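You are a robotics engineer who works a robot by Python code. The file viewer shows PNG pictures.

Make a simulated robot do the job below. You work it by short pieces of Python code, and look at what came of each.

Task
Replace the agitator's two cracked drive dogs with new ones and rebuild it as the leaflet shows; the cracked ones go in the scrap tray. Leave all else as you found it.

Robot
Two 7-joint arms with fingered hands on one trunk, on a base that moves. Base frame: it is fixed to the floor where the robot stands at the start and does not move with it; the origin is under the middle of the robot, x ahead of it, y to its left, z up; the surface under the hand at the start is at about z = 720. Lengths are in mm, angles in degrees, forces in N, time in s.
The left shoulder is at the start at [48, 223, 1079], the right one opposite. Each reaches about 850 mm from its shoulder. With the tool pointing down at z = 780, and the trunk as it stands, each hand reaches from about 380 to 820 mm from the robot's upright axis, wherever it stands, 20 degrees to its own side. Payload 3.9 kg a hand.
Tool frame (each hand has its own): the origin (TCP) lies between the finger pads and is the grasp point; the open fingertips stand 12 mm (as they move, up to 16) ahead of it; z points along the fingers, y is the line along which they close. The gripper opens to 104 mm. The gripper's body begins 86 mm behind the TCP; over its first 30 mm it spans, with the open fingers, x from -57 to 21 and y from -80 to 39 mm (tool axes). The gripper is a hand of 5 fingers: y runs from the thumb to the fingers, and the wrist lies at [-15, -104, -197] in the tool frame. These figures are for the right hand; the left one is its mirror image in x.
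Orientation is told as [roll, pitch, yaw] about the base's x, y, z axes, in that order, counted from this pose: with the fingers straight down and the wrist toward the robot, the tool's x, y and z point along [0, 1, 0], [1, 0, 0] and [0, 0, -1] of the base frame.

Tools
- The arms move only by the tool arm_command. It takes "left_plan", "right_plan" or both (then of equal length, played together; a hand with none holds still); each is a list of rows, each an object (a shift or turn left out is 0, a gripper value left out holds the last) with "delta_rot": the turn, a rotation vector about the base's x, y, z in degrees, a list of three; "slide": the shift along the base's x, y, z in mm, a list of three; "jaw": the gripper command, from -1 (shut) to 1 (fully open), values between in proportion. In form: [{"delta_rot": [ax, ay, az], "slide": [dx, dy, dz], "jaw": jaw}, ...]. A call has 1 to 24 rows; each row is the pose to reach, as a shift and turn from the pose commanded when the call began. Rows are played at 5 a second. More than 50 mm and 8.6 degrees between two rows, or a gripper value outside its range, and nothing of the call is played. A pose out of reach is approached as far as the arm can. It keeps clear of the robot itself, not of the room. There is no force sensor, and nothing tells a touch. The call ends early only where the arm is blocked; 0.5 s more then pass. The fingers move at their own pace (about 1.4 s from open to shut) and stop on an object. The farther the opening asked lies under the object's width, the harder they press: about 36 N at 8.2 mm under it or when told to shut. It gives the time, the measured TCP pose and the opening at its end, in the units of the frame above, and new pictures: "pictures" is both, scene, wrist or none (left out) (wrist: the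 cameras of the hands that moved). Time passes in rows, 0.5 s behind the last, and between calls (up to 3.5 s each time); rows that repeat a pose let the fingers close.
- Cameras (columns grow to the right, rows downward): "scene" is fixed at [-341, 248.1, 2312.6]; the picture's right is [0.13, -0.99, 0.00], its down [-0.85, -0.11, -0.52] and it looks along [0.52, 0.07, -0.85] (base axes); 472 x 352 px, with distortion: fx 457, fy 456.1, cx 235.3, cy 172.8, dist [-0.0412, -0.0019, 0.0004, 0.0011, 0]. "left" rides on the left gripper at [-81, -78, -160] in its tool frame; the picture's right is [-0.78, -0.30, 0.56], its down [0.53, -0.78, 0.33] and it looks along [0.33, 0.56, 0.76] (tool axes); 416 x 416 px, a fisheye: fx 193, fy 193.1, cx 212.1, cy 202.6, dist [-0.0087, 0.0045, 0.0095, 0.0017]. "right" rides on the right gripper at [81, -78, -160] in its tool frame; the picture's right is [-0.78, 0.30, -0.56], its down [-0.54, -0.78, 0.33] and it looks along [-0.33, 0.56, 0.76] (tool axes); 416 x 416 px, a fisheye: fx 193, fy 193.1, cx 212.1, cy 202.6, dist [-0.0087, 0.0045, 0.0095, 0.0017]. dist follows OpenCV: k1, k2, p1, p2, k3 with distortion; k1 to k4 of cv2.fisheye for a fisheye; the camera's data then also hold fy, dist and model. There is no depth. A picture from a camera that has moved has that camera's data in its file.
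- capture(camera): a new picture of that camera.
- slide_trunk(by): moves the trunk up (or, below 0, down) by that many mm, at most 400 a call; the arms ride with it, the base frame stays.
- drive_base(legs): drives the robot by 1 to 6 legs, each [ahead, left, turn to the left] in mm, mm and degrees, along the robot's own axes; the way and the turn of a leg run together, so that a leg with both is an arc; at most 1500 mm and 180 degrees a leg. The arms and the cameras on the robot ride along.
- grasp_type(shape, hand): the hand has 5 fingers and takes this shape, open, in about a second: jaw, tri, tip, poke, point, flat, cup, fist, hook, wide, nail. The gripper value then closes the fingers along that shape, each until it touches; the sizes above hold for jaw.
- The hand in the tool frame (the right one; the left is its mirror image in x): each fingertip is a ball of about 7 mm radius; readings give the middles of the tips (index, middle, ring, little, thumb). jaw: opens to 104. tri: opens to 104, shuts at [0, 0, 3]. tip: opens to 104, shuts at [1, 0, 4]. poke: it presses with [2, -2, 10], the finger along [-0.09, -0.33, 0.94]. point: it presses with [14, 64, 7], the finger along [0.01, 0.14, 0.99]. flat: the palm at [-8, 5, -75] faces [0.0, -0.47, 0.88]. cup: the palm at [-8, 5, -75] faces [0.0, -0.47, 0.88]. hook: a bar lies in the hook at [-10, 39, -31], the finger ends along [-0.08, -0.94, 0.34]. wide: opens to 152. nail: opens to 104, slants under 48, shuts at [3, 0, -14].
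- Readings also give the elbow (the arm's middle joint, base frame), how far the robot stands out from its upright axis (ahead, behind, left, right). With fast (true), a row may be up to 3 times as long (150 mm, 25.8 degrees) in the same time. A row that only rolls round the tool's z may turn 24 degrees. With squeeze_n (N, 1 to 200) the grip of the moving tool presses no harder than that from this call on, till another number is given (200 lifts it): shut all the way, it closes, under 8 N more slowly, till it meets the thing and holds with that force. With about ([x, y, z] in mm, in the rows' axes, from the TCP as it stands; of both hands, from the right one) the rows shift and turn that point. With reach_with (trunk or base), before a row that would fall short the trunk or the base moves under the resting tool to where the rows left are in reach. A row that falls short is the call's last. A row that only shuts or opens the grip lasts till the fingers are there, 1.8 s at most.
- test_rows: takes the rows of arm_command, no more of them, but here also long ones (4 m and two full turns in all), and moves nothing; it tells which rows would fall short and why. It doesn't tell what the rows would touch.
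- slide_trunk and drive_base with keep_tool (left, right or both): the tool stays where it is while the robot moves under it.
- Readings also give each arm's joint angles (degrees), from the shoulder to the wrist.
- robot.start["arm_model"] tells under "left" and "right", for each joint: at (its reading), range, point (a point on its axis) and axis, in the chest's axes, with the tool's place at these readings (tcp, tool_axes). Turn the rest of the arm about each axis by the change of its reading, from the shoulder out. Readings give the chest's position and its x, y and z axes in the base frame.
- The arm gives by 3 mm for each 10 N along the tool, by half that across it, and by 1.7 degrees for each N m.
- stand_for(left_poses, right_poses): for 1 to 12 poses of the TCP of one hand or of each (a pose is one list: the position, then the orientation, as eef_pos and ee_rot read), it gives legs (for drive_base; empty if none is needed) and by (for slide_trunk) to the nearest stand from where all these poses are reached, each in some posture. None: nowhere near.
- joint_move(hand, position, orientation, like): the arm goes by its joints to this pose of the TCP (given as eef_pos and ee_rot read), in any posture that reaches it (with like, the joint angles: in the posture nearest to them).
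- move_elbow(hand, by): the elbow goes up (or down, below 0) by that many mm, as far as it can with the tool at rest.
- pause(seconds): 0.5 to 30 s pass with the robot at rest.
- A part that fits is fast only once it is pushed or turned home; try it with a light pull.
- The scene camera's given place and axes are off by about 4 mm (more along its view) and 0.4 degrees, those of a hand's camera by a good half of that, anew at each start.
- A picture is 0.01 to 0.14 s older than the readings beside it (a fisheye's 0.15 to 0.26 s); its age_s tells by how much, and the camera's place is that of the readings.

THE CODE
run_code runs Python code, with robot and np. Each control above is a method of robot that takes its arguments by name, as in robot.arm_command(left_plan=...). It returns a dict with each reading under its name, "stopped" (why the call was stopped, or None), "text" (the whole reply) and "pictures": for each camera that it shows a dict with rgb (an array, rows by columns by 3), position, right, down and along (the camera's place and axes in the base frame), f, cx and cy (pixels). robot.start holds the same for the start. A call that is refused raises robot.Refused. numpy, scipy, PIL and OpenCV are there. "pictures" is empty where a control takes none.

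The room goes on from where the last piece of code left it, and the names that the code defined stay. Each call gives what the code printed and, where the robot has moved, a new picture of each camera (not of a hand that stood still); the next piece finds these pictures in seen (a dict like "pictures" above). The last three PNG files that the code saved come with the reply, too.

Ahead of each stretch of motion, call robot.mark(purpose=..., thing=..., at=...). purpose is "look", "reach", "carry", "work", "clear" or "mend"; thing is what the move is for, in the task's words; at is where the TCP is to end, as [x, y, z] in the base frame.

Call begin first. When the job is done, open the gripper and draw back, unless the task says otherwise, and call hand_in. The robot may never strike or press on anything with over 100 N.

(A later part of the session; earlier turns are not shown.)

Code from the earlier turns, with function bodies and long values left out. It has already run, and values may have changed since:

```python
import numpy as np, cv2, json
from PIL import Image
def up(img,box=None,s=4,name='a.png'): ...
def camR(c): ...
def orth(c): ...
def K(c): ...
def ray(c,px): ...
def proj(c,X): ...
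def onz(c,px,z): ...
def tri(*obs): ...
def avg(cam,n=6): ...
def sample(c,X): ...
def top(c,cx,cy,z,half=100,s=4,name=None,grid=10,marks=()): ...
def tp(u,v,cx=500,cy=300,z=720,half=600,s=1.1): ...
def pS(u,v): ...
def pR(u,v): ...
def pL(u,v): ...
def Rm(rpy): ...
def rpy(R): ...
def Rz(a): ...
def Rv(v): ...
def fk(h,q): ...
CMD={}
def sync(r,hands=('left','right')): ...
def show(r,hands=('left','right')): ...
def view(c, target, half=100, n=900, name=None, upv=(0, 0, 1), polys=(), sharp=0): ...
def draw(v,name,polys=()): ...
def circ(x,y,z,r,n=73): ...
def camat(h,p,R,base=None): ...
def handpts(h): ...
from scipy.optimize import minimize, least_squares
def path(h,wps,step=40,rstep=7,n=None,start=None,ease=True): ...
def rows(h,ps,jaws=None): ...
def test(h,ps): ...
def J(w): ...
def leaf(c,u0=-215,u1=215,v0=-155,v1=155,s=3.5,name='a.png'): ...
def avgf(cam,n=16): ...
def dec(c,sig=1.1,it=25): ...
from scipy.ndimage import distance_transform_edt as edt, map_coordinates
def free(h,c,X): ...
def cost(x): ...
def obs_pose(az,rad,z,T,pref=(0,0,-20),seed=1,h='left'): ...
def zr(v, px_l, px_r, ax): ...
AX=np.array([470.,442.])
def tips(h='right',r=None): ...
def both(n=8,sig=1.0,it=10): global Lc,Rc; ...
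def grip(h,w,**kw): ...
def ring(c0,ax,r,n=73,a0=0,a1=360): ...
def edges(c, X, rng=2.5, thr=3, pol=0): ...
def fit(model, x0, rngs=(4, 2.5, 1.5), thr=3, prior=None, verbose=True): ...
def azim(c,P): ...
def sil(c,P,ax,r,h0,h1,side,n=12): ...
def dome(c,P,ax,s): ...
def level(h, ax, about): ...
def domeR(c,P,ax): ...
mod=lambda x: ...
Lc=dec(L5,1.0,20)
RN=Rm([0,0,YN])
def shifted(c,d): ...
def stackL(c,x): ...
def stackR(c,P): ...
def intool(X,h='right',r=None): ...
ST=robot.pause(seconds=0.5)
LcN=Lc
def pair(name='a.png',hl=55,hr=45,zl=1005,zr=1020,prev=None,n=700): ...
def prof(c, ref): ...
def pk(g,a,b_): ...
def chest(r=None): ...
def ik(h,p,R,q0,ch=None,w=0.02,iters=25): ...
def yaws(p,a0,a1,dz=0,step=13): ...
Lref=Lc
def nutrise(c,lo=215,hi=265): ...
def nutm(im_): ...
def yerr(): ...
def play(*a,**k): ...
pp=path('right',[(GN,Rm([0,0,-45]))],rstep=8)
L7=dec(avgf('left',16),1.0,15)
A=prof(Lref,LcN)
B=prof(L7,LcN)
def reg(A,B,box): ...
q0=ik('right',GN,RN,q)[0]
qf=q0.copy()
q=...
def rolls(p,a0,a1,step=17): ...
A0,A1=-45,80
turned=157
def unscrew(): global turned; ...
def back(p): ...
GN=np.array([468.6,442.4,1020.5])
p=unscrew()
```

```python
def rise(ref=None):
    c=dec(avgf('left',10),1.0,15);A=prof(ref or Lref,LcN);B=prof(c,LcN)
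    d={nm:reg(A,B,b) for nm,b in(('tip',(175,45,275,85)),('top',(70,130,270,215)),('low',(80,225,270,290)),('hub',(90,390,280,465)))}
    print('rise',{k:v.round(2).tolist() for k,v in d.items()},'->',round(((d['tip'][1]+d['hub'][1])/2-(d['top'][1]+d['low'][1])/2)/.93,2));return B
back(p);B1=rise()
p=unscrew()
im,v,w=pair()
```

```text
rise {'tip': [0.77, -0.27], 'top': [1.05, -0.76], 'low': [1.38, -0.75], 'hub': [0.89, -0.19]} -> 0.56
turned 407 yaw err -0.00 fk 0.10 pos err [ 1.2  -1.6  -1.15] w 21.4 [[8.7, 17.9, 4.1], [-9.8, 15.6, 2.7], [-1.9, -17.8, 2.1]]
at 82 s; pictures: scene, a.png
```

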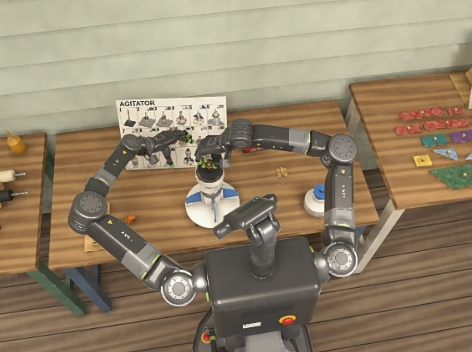

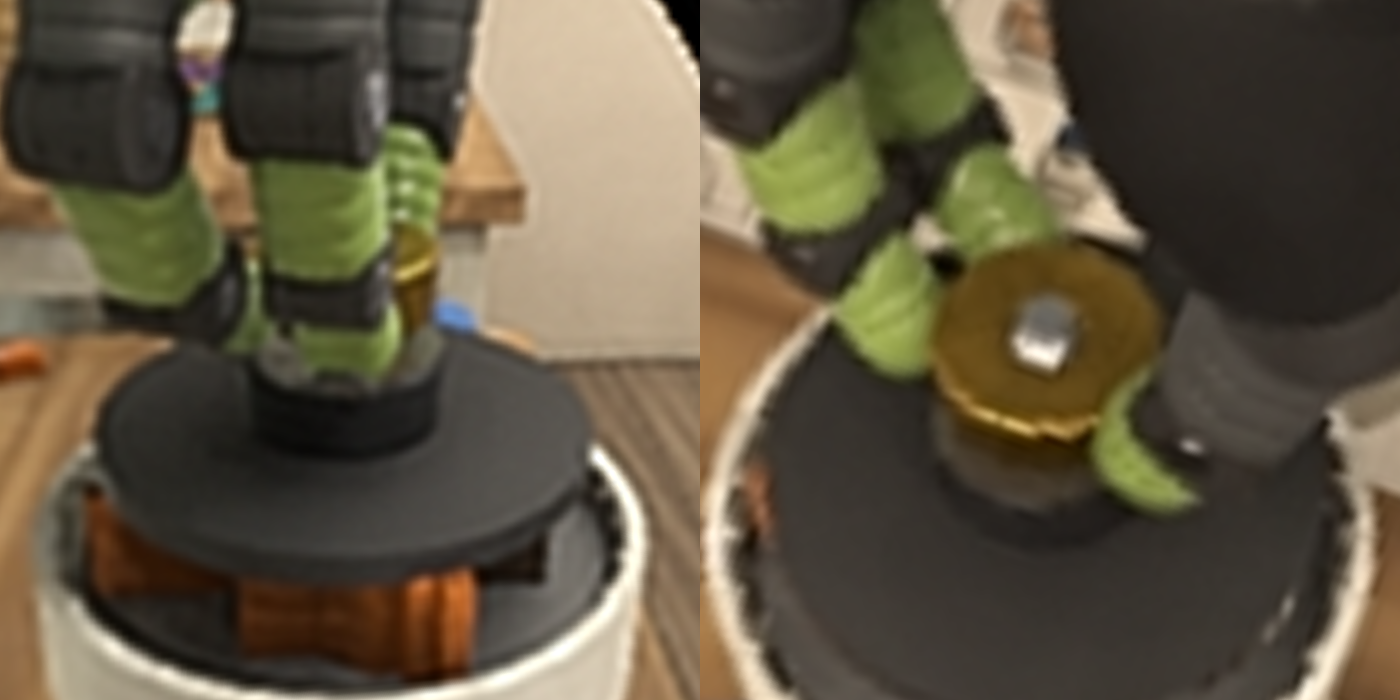

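```python
back(p);B2=rise()
p=unscrew()
im,v,w=pair(prev=im)
```

```text
rise {'tip': [0.87, -0.31], 'top': [0.89, -1.29], 'low': [1.14, -1.34], 'hub': [0.69, -0.26]} -> 1.11
turned 532 yaw err 0.10 fk 0.19 pos err [ 0.3 -2.5 -1.2] w 22.3 [[9.4, 17.3, 2.8], [-8.7, 17.8, 2.9], [-0.2, -19.1, 3.2]]
at 89 s; pictures: scene, a.png
```

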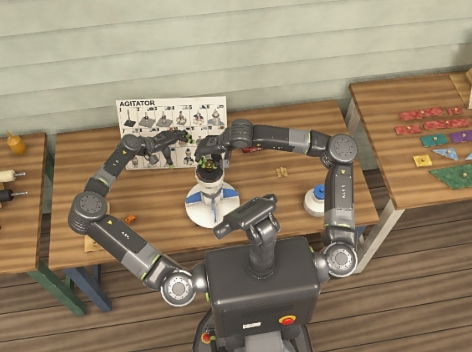

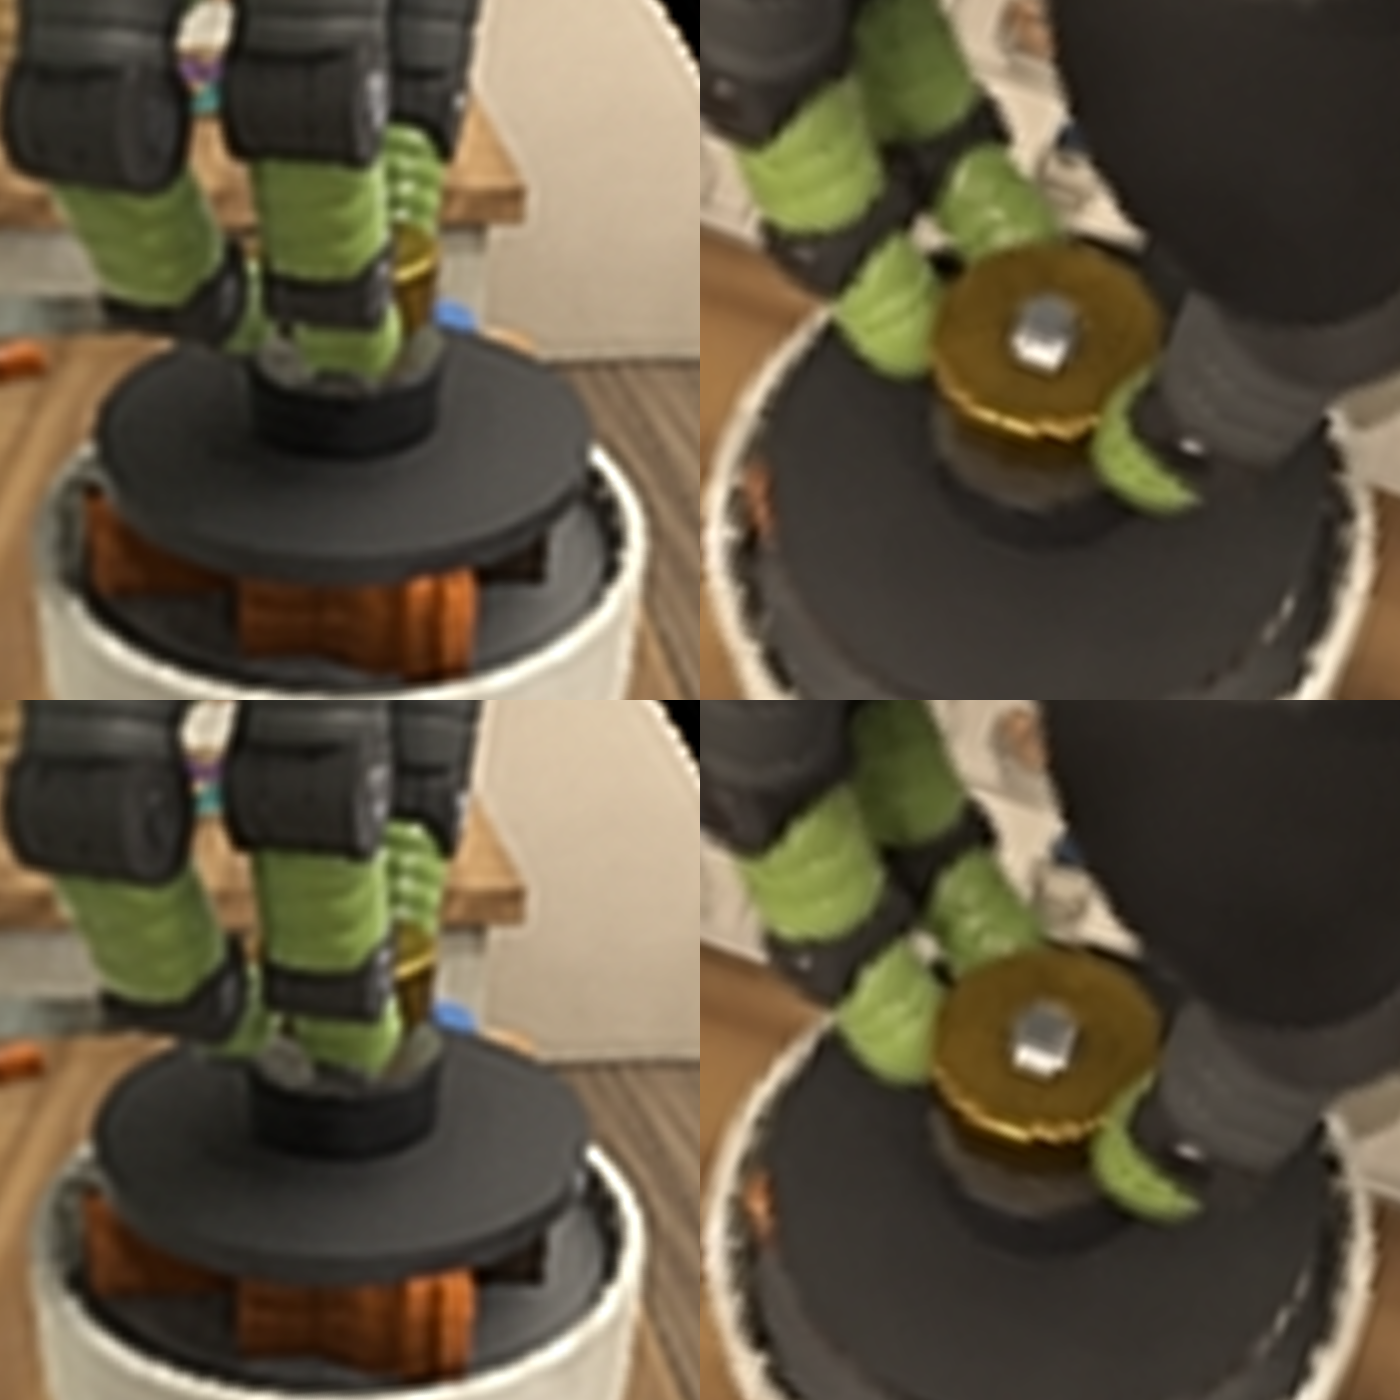

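```python
back(p);B2=rise()
p=unscrew()
im,v,w=pair(prev=im)
```

```text
rise {'tip': [0.84, -0.33], 'top': [0.89, -1.64], 'low': [1.1, -1.66], 'hub': [0.78, -0.26]} -> 1.46
turned 657 yaw err 0.20 fk 0.18 pos err [-0.7  -2.8  -2.15] w 22.7 [[9.0, 17.1, 2.9], [-9.0, 18.0, 4.2], [1.0, -17.9, 1.9]]
at 96 s; pictures: scene, a.png
```

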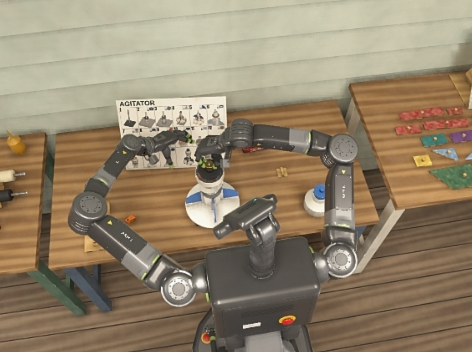

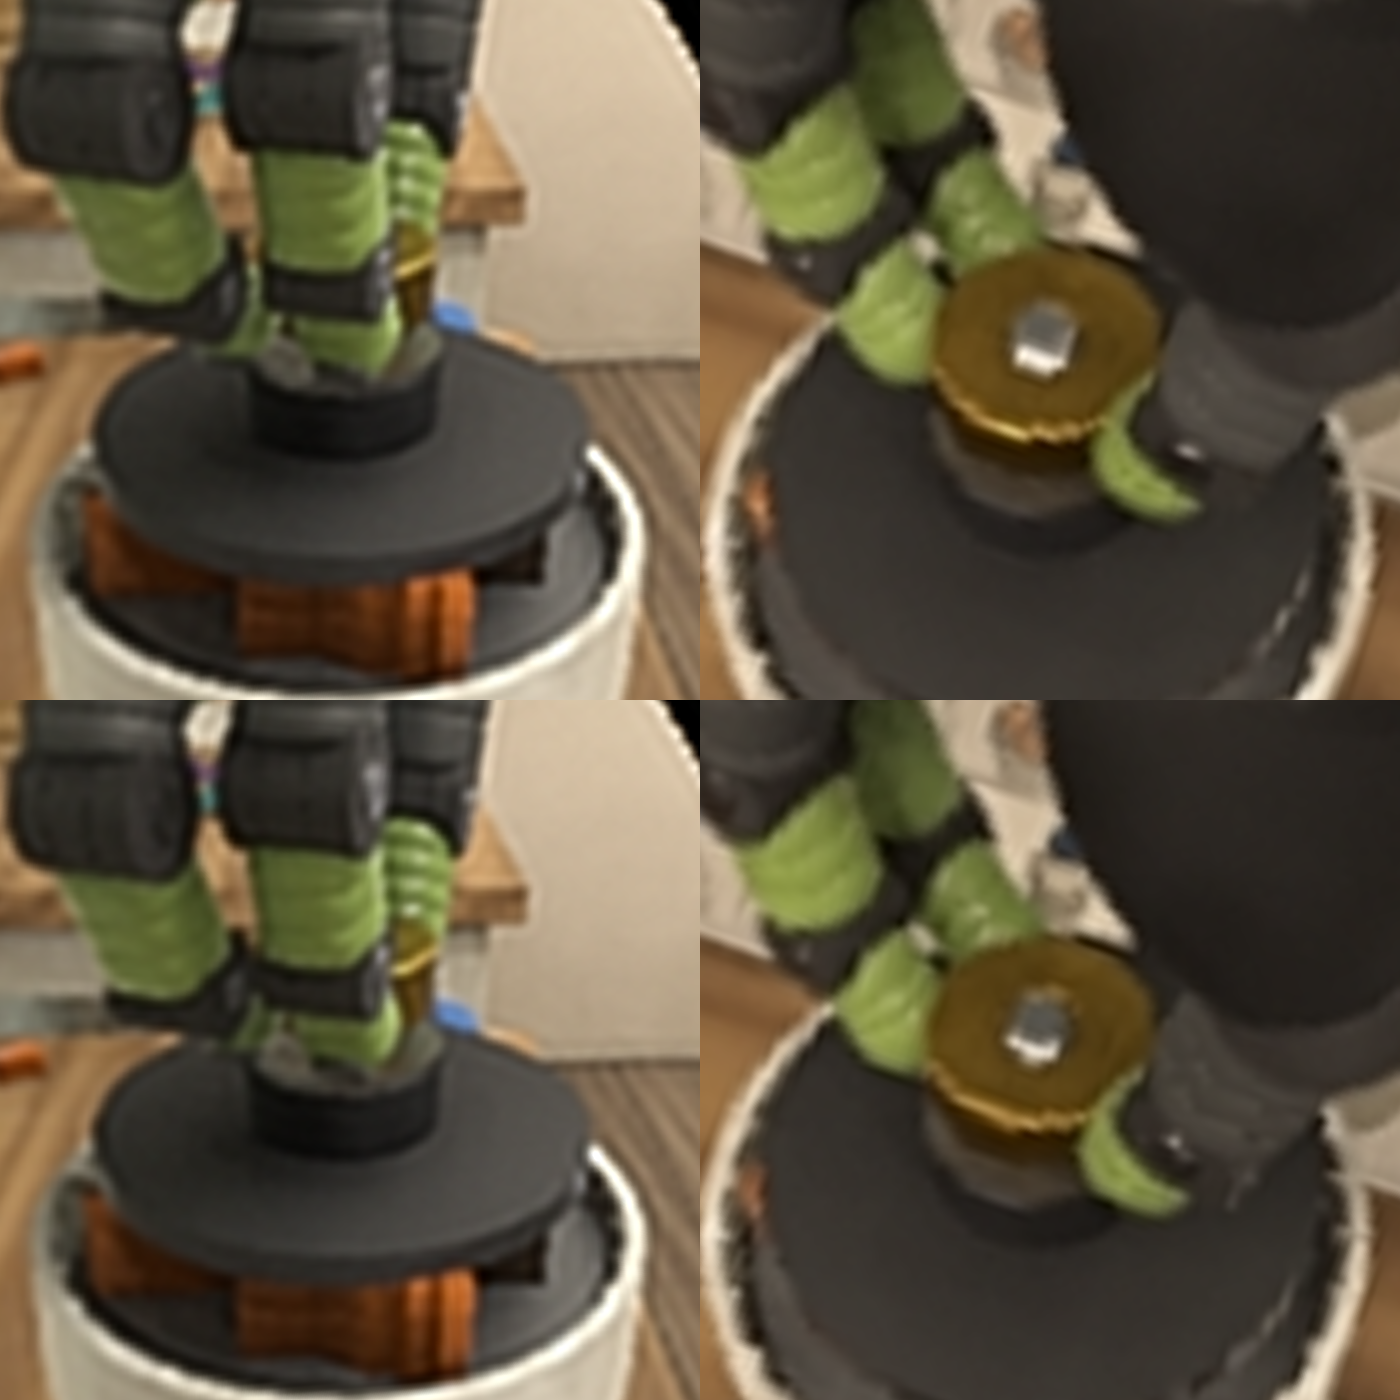

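```python
back(p);B2=rise()
p=unscrew()
im,v,w=pair(prev=im)
```

```text
rise {'tip': [0.74, -0.47], 'top': [0.87, -2.2], 'low': [1.37, -2.24], 'hub': [0.88, -0.37]} -> 1.94
turned 782 yaw err 0.00 fk -0.15 pos err [ 1.2 -3.4 -3.1] w 23.0 [[7.8, 18.5, 2.7], [-9.0, 15.4, 2.4], [0.6, -18.0, 2.3]]
at 102 s; pictures: scene, a.png
```

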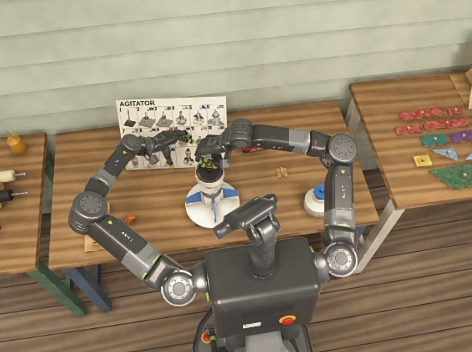

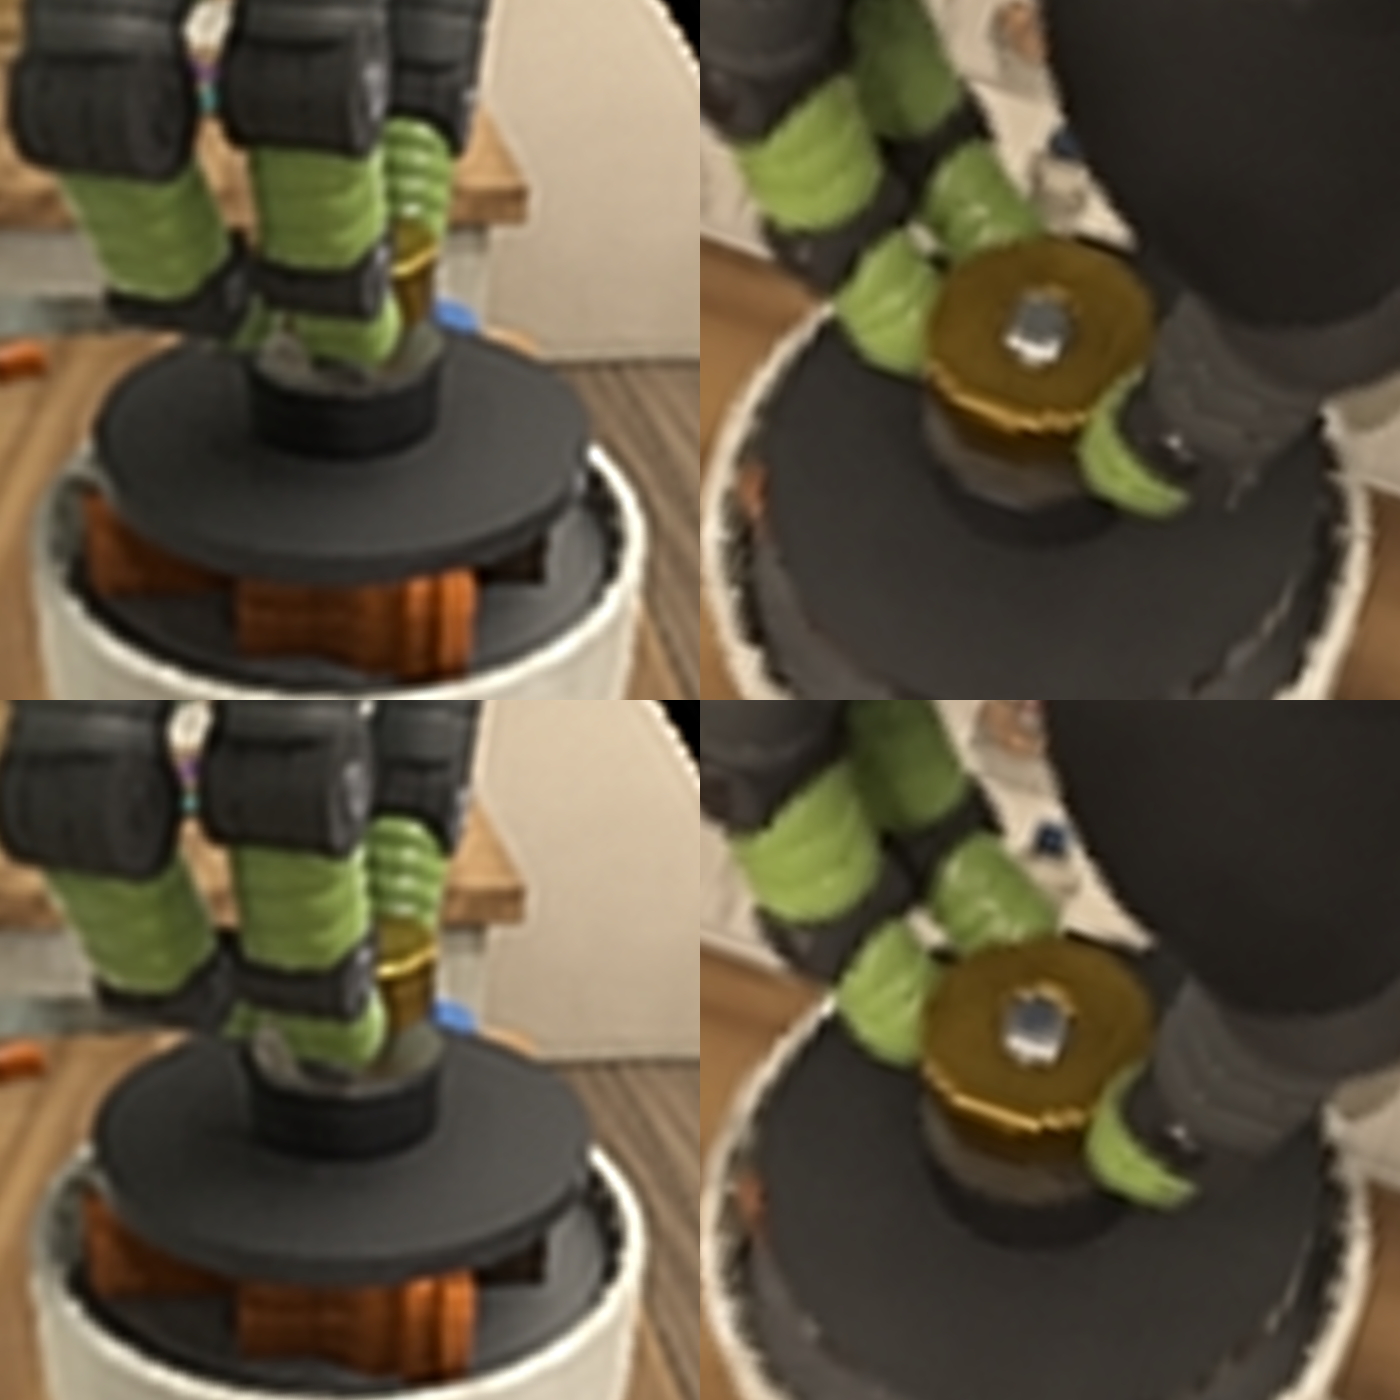

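```python
def nut_hl():
    # height of the nut's bright top edge over the hub's foot, at the end of a stroke
    c=dec(avgf('left',8),1.0,15);im_=prof(c,LcN);b=im_[:,325:355].mean(1);t=b[:,0]+b[:,1]-2*b[:,2]+b.mean(1)
    i=20+t[20:200].argmax();l=np.gradient(im_[:,215:265].mean((1,2)));return round(pk(l,360,460)-i/10,1)
h0=nut_hl();print(h0)
for k in range(3):
    back(p);B2=rise()
    p=unscrew();h=nut_hl();print('edge',h)
    if h-h0>1.5: break
    h0=h
im,v,w=pair(prev=im)
```

```text
31.4
rise {'tip': [0.92, -0.27], 'top': [0.76, -2.32], 'low': [1.41, -2.27], 'hub': [0.79, -0.17]} -> 2.23
turned 907 yaw err -0.20 fk -0.05 pos err [ 0.1  -2.1  -0.05] w 21.4 [[10.2, 17.3, 4.2], [-8.7, 17.5, 3.5], [-0.2, -18.3, 2.4]]
edge 31.6
rise {'tip': [0.83, -0.25], 'top': [0.91, -2.5], 'low': [1.25, -2.7], 'hub': [0.49, -0.08]} -> 2.62
turned 1032 yaw err -0.10 fk -0.04 pos err [ 0.  -0.9 -1.3] w 21.9 [[8.8, 16.7, 2.7], [-8.6, 17.8, 3.4], [0.6, -17.8, 2.6]]
edge 32.2
rise {'tip': [0.77, -0.15], 'top': [1.49, -0.28], 'low': [1.24, -3.15], 'hub': [0.79, -0.25]} -> 1.63
turned 1157 yaw err -0.10 fk -0.13 pos err [ 0.4  -2.   -1.15] w 21.0 [[8.9, 17.1, 3.9], [-8.9, 16.8, 4.1], [1.5, -18.8, 2.7]]
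edge 32.8
at 123 s; pictures: scene, a.png
```

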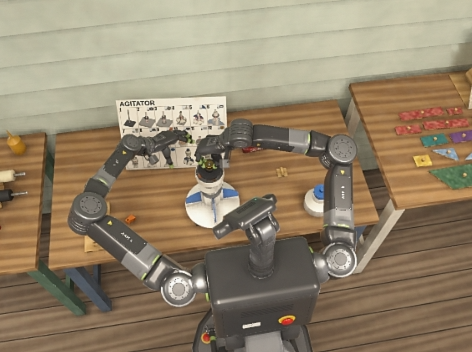

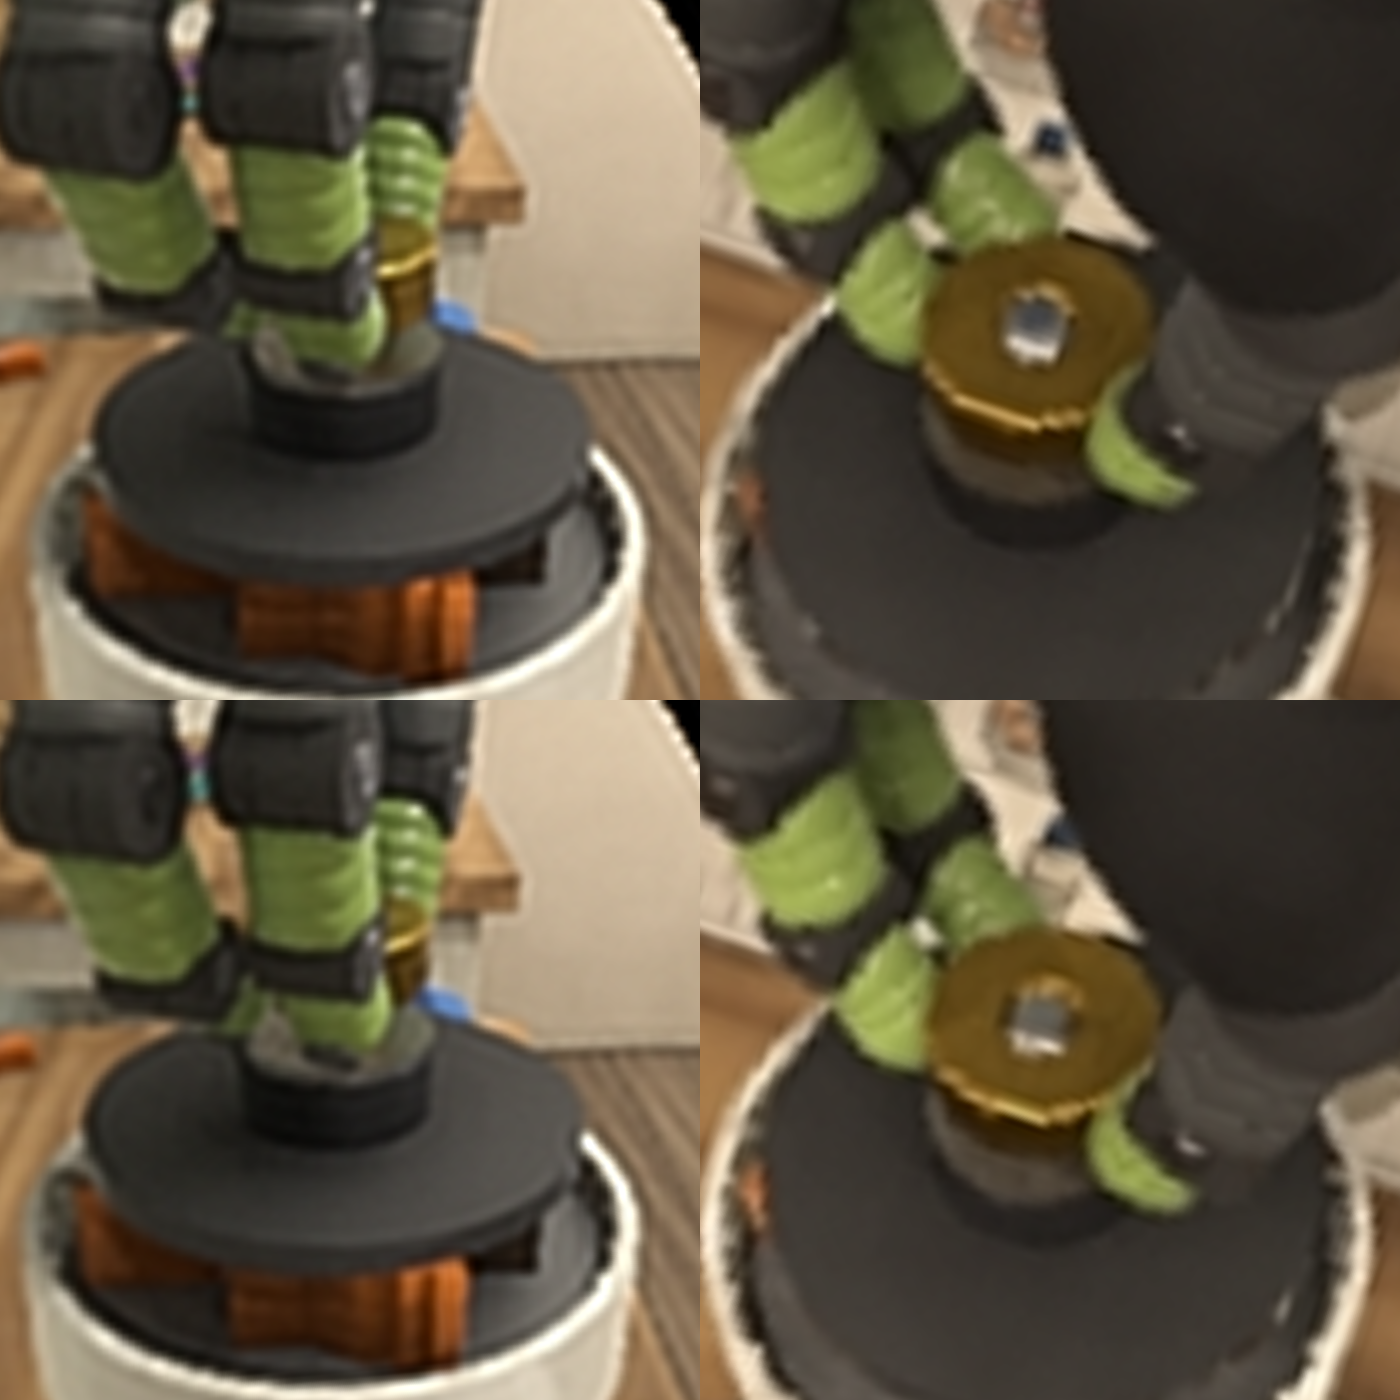

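```python
AXC=np.array([468.6,442.4]);zg=p[2]+.35;print(zg)
play({'right':[(p+[0,0,.35],Rm([0,0,A1]))]*2},{'right':J(80)},quiet=True)
R0y=Rm([0,0,0])
play({'right':rolls(p+[0,0,.35],A1,0,18)},quiet=True);yerr()
def nut_h(name=None):
    c=dec(avgf('left',10),1.0,15);v=dict(LcN);v['rgb']=c['rgb'];im_=view(v,(*AX,1015),30,600)['rgb'].astype(float)
    if name: Image.fromarray(im_.astype(np.uint8)).save(name)
    return im_
N0=nut_h('a.png')
```

```text
1023.3000000000002
yaw err -0.20 fk -0.16 pos err [ 0.5 -1.2  1.8] w 81.9 [[9.1, 47.4, 3.7], [-7.9, 47.4, 3.2], [0.3, -47.7, 3.1]]
at 126 s; pictures: scene, right, a.png
```

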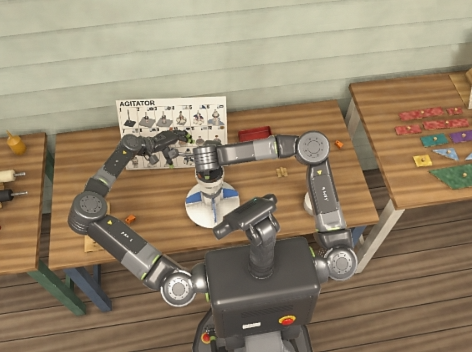

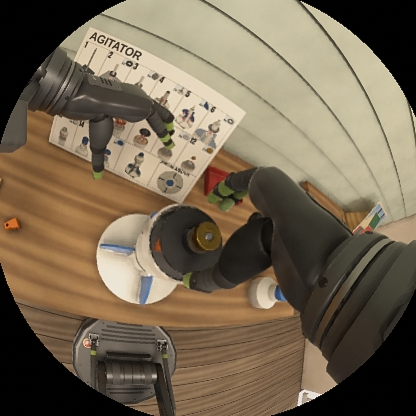

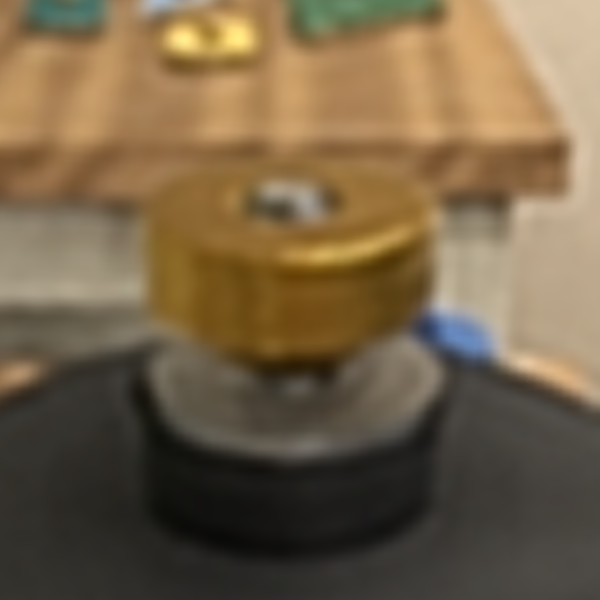

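```python
both(8);view(Lc,(*AX,1030),75,900,'a.png',polys=list(tips()))
TH=np.array([0,-47.4,3.])
def orbit(laps,sg,z0,Rr=19.5,n=16,a0=180,pitch=1.7,Rin=26):
    off=R0y@TH;out=[]
    N=int(round(laps*n))
    for i in range(-1,N+2):
        a=np.radians(a0+sg*360*i/n);r=Rin if i in(-1,N+1) else Rr
        z=z0+sg*pitch*np.clip(i,0,N)/n
        out.append((np.array([AXC[0]+r*np.cos(a)-off[0],AXC[1]+r*np.sin(a)-off[1],z]),R0y))
    return out
pp=orbit(1,1,zg+.5);test('right',pp);print(pp[0][0],pp[5][0])
print(tips('left'))
```

```text
every row is in reach
right fingertips at the last pose, as now bent (base frame): [[540.0, 439.0, 1022.0], [540.0, 422.0, 1022.0], [486.0, 405.0, 1082.0], [485.0, 393.0, 1088.0], [445.0, 430.0, 1023.0]]
[ 491.98  452.35 1023.8 ] [ 516.    422.9  1024.23]
[[595.74 524.81 960.79]
 [607.16 536.85 955.26]
 [617.16 550.51 954.03]
 [621.46 571.72 966.62]
 [506.18 589.05 922.77]]
at 126 s; pictures: scene, a.png
```

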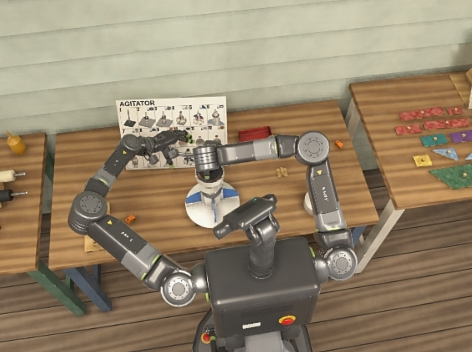

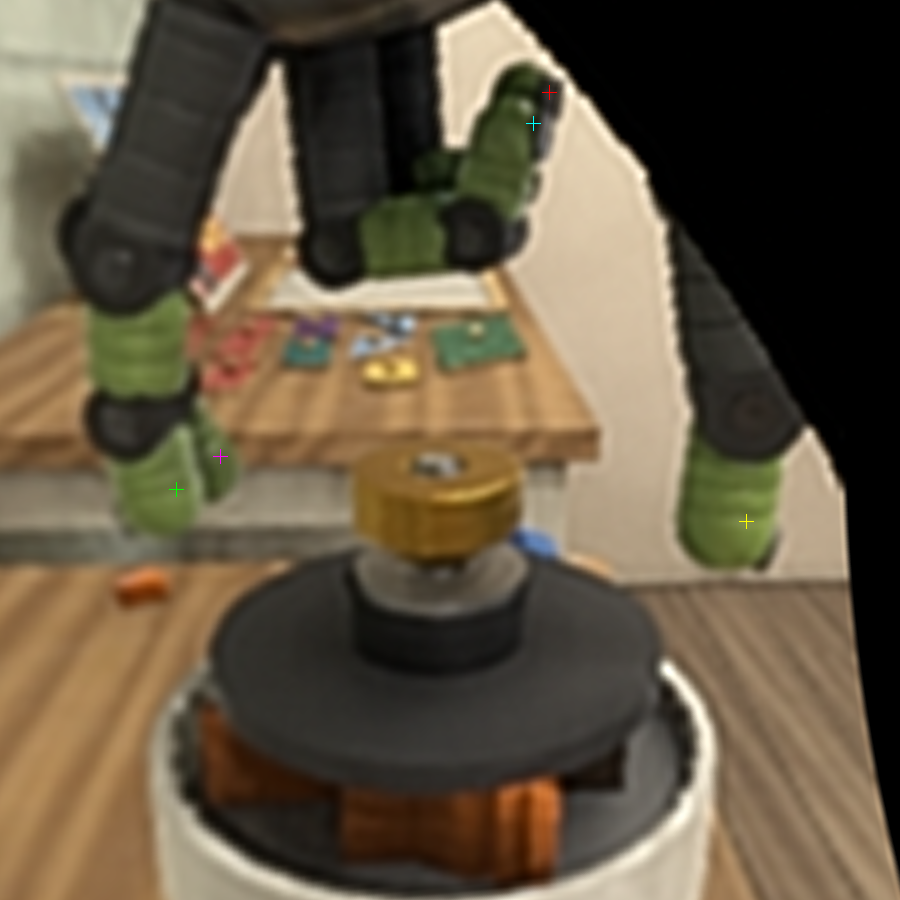

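```python
robot.mark(purpose='work',thing='nut',at=[492,432,1025])
pp=orbit(1,1,zg+.3,Rr=19.8)
play({'right':pp},quiet=True);yerr()
N1=nut_h()
def nut_z(im_):
    b=im_[:,270:320].mean(1);l=np.gradient(b.mean(1));hub=pk(l,500,590)
    b=im_[:,330:380].mean(1);t=b[:,0]+b[:,1]-2*b[:,2]+b.mean(1);i=120+t[120:300].argmax()
    return round(hub-i/10,1)
print(nut_z(N0),nut_z(N1))
Image.fromarray(np.hstack([N0,N1]).astype(np.uint8)).save('a.png')
```

```text
yaw err 0.00 fk 0.02 pos err [ 0.62 -2.55 -0.3 ] w 81.9 [[9.1, 47.4, 3.7], [-7.9, 47.4, 3.2], [-0.6, -47.8, 2.6]]
31.2 31.1
at 130 s; pictures: scene, right, a.png
```

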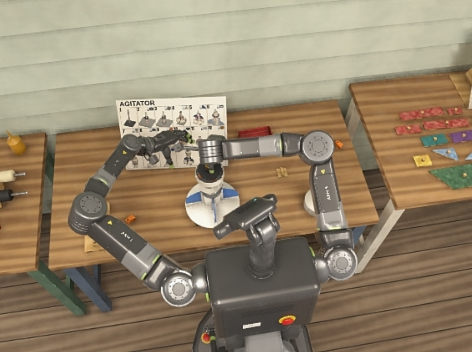

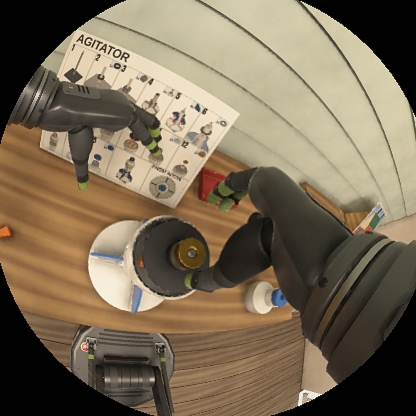

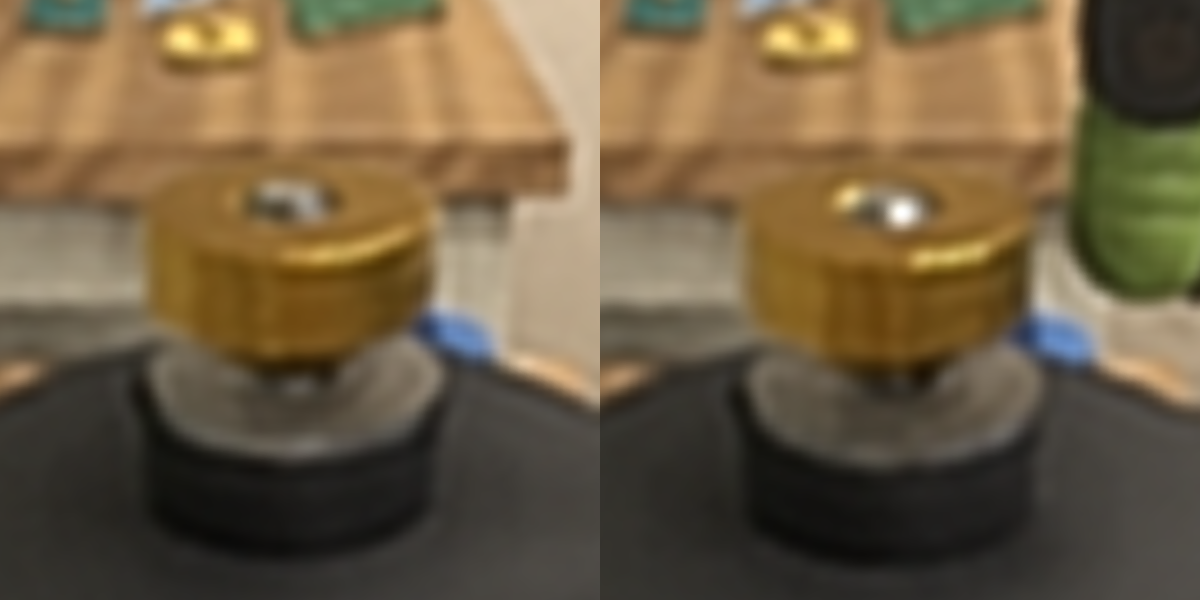

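```python
p=np.array([*AXC,zg+.3])
pp=path('right',[(p,Rm([0,0,A0]))],rstep=8)
play({'right':pp},{'right':[J(80),J(80)]+[J(42)]*(len(pp)-2)},quiet=True)
p=unscrew();print(nut_hl())
im,v,w=pair(prev=im)
```

```text
turned 1282 yaw err 0.20 fk 0.23 pos err [ 0.2 -3.  -2.7] w 22.1 [[7.7, 18.3, 3.6], [-9.0, 17.8, 4.0], [-0.6, -18.6, 3.3]]
33.7
at 136 s; pictures: scene, right, a.png
```

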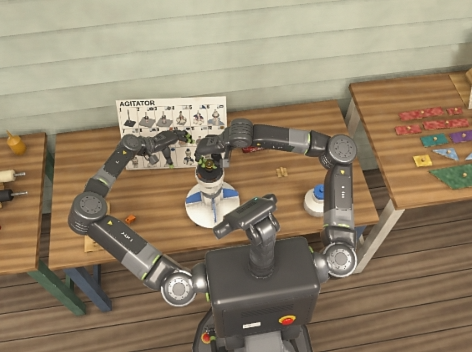

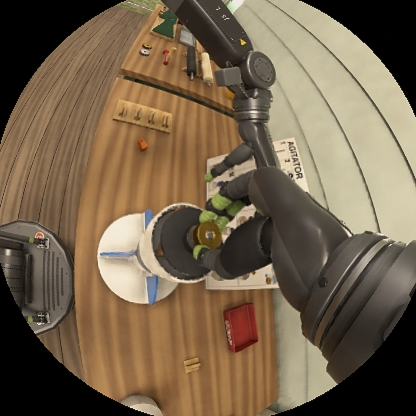

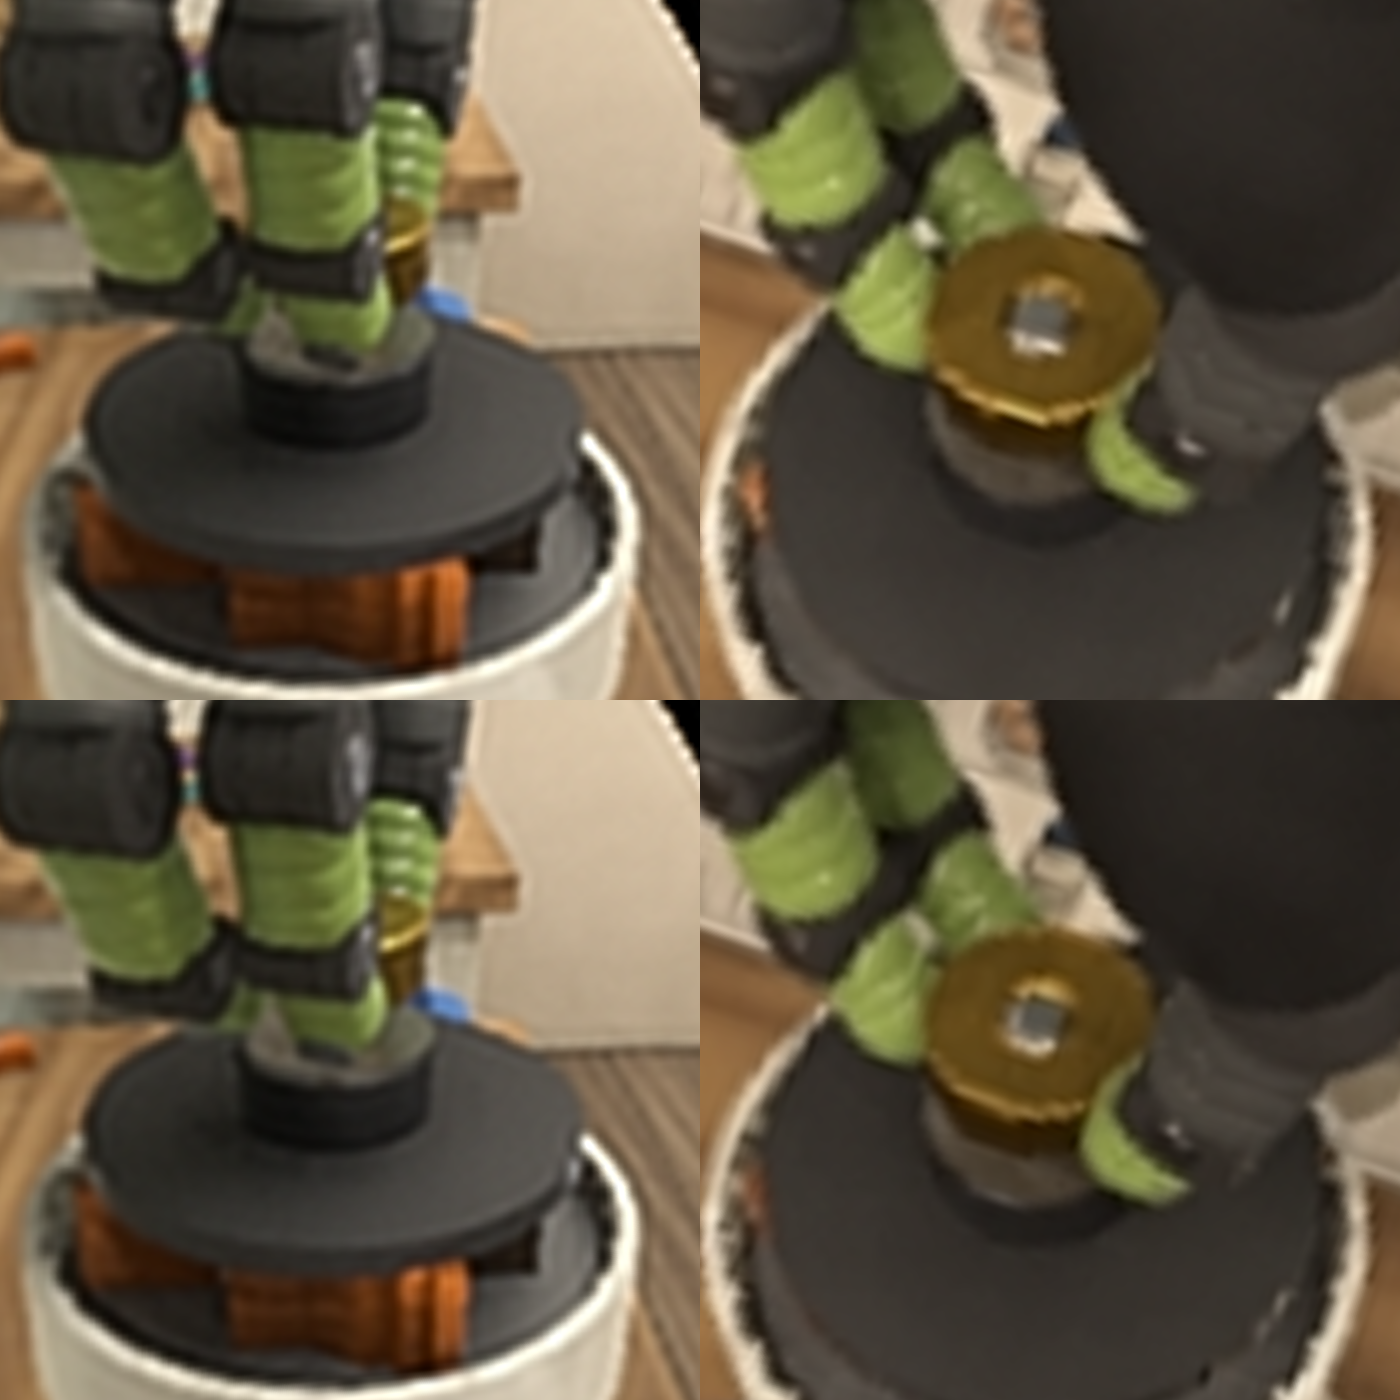

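```python
zg=p[2]+.45
play({'right':[(p+[0,0,.35],Rm([0,0,A1]))]*2},{'right':J(80)},quiet=True)
pp=rolls(p+[0,0,.35],A1,0,18)
play({'right':pp},quiet=True);Na=nut_h()
pp=orbit(1,1,zg-.5,Rr=18.0,pitch=1.2)
play({'right':pp},quiet=True);yerr()
N1=nut_h();print(nut_z(N0),nut_z(Na),nut_z(N1))
Image.fromarray(np.hstack([Na,N1]).astype(np.uint8)).save('a.png')
```

```text
yaw err 0.10 fk 0.09 pos err [-0.18 -2.35  1.55] w 80.4 [[8.8, 47.2, 4.8], [-8.7, 47.1, 3.7], [-1.5, -47.2, 2.7]]
31.2 31.8 32.2
at 143 s; pictures: scene, right, a.png
```

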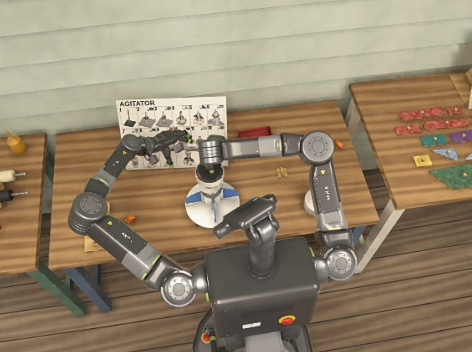

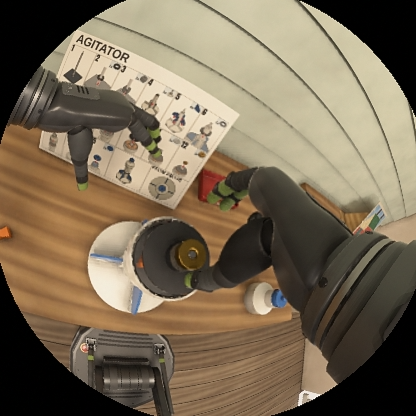

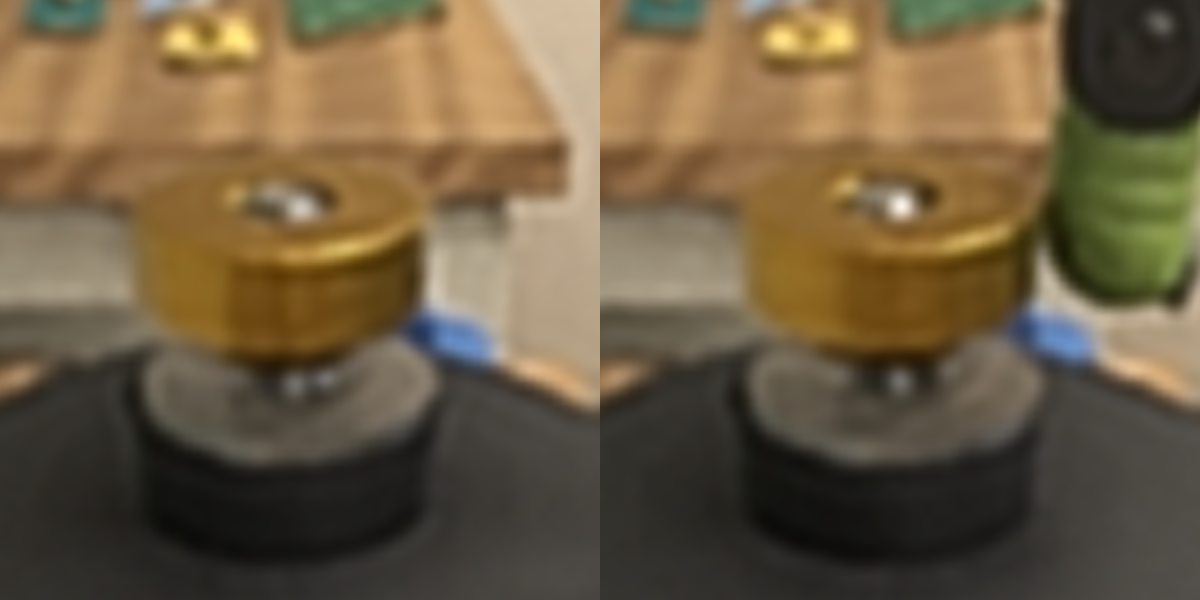

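```python
p=np.array([*AXC,zg+.45])
pp=path('right',[(p,Rm([0,0,A0]))],rstep=8)
play({'right':pp},{'right':[J(80),J(80)]+[J(42)]*(len(pp)-2)},quiet=True)
p=unscrew();print(nut_hl())
im,v,w=pair(prev=im)
```

```text
turned 1407 yaw err 0.30 fk 0.24 pos err [-0.3 -1.9  1.1] w 22.9 [[9.2, 17.4, 2.8], [-8.3, 17.5, 3.0], [1.2, -18.7, 2.3]]
35.2
at 148 s; pictures: scene, right, a.png
```

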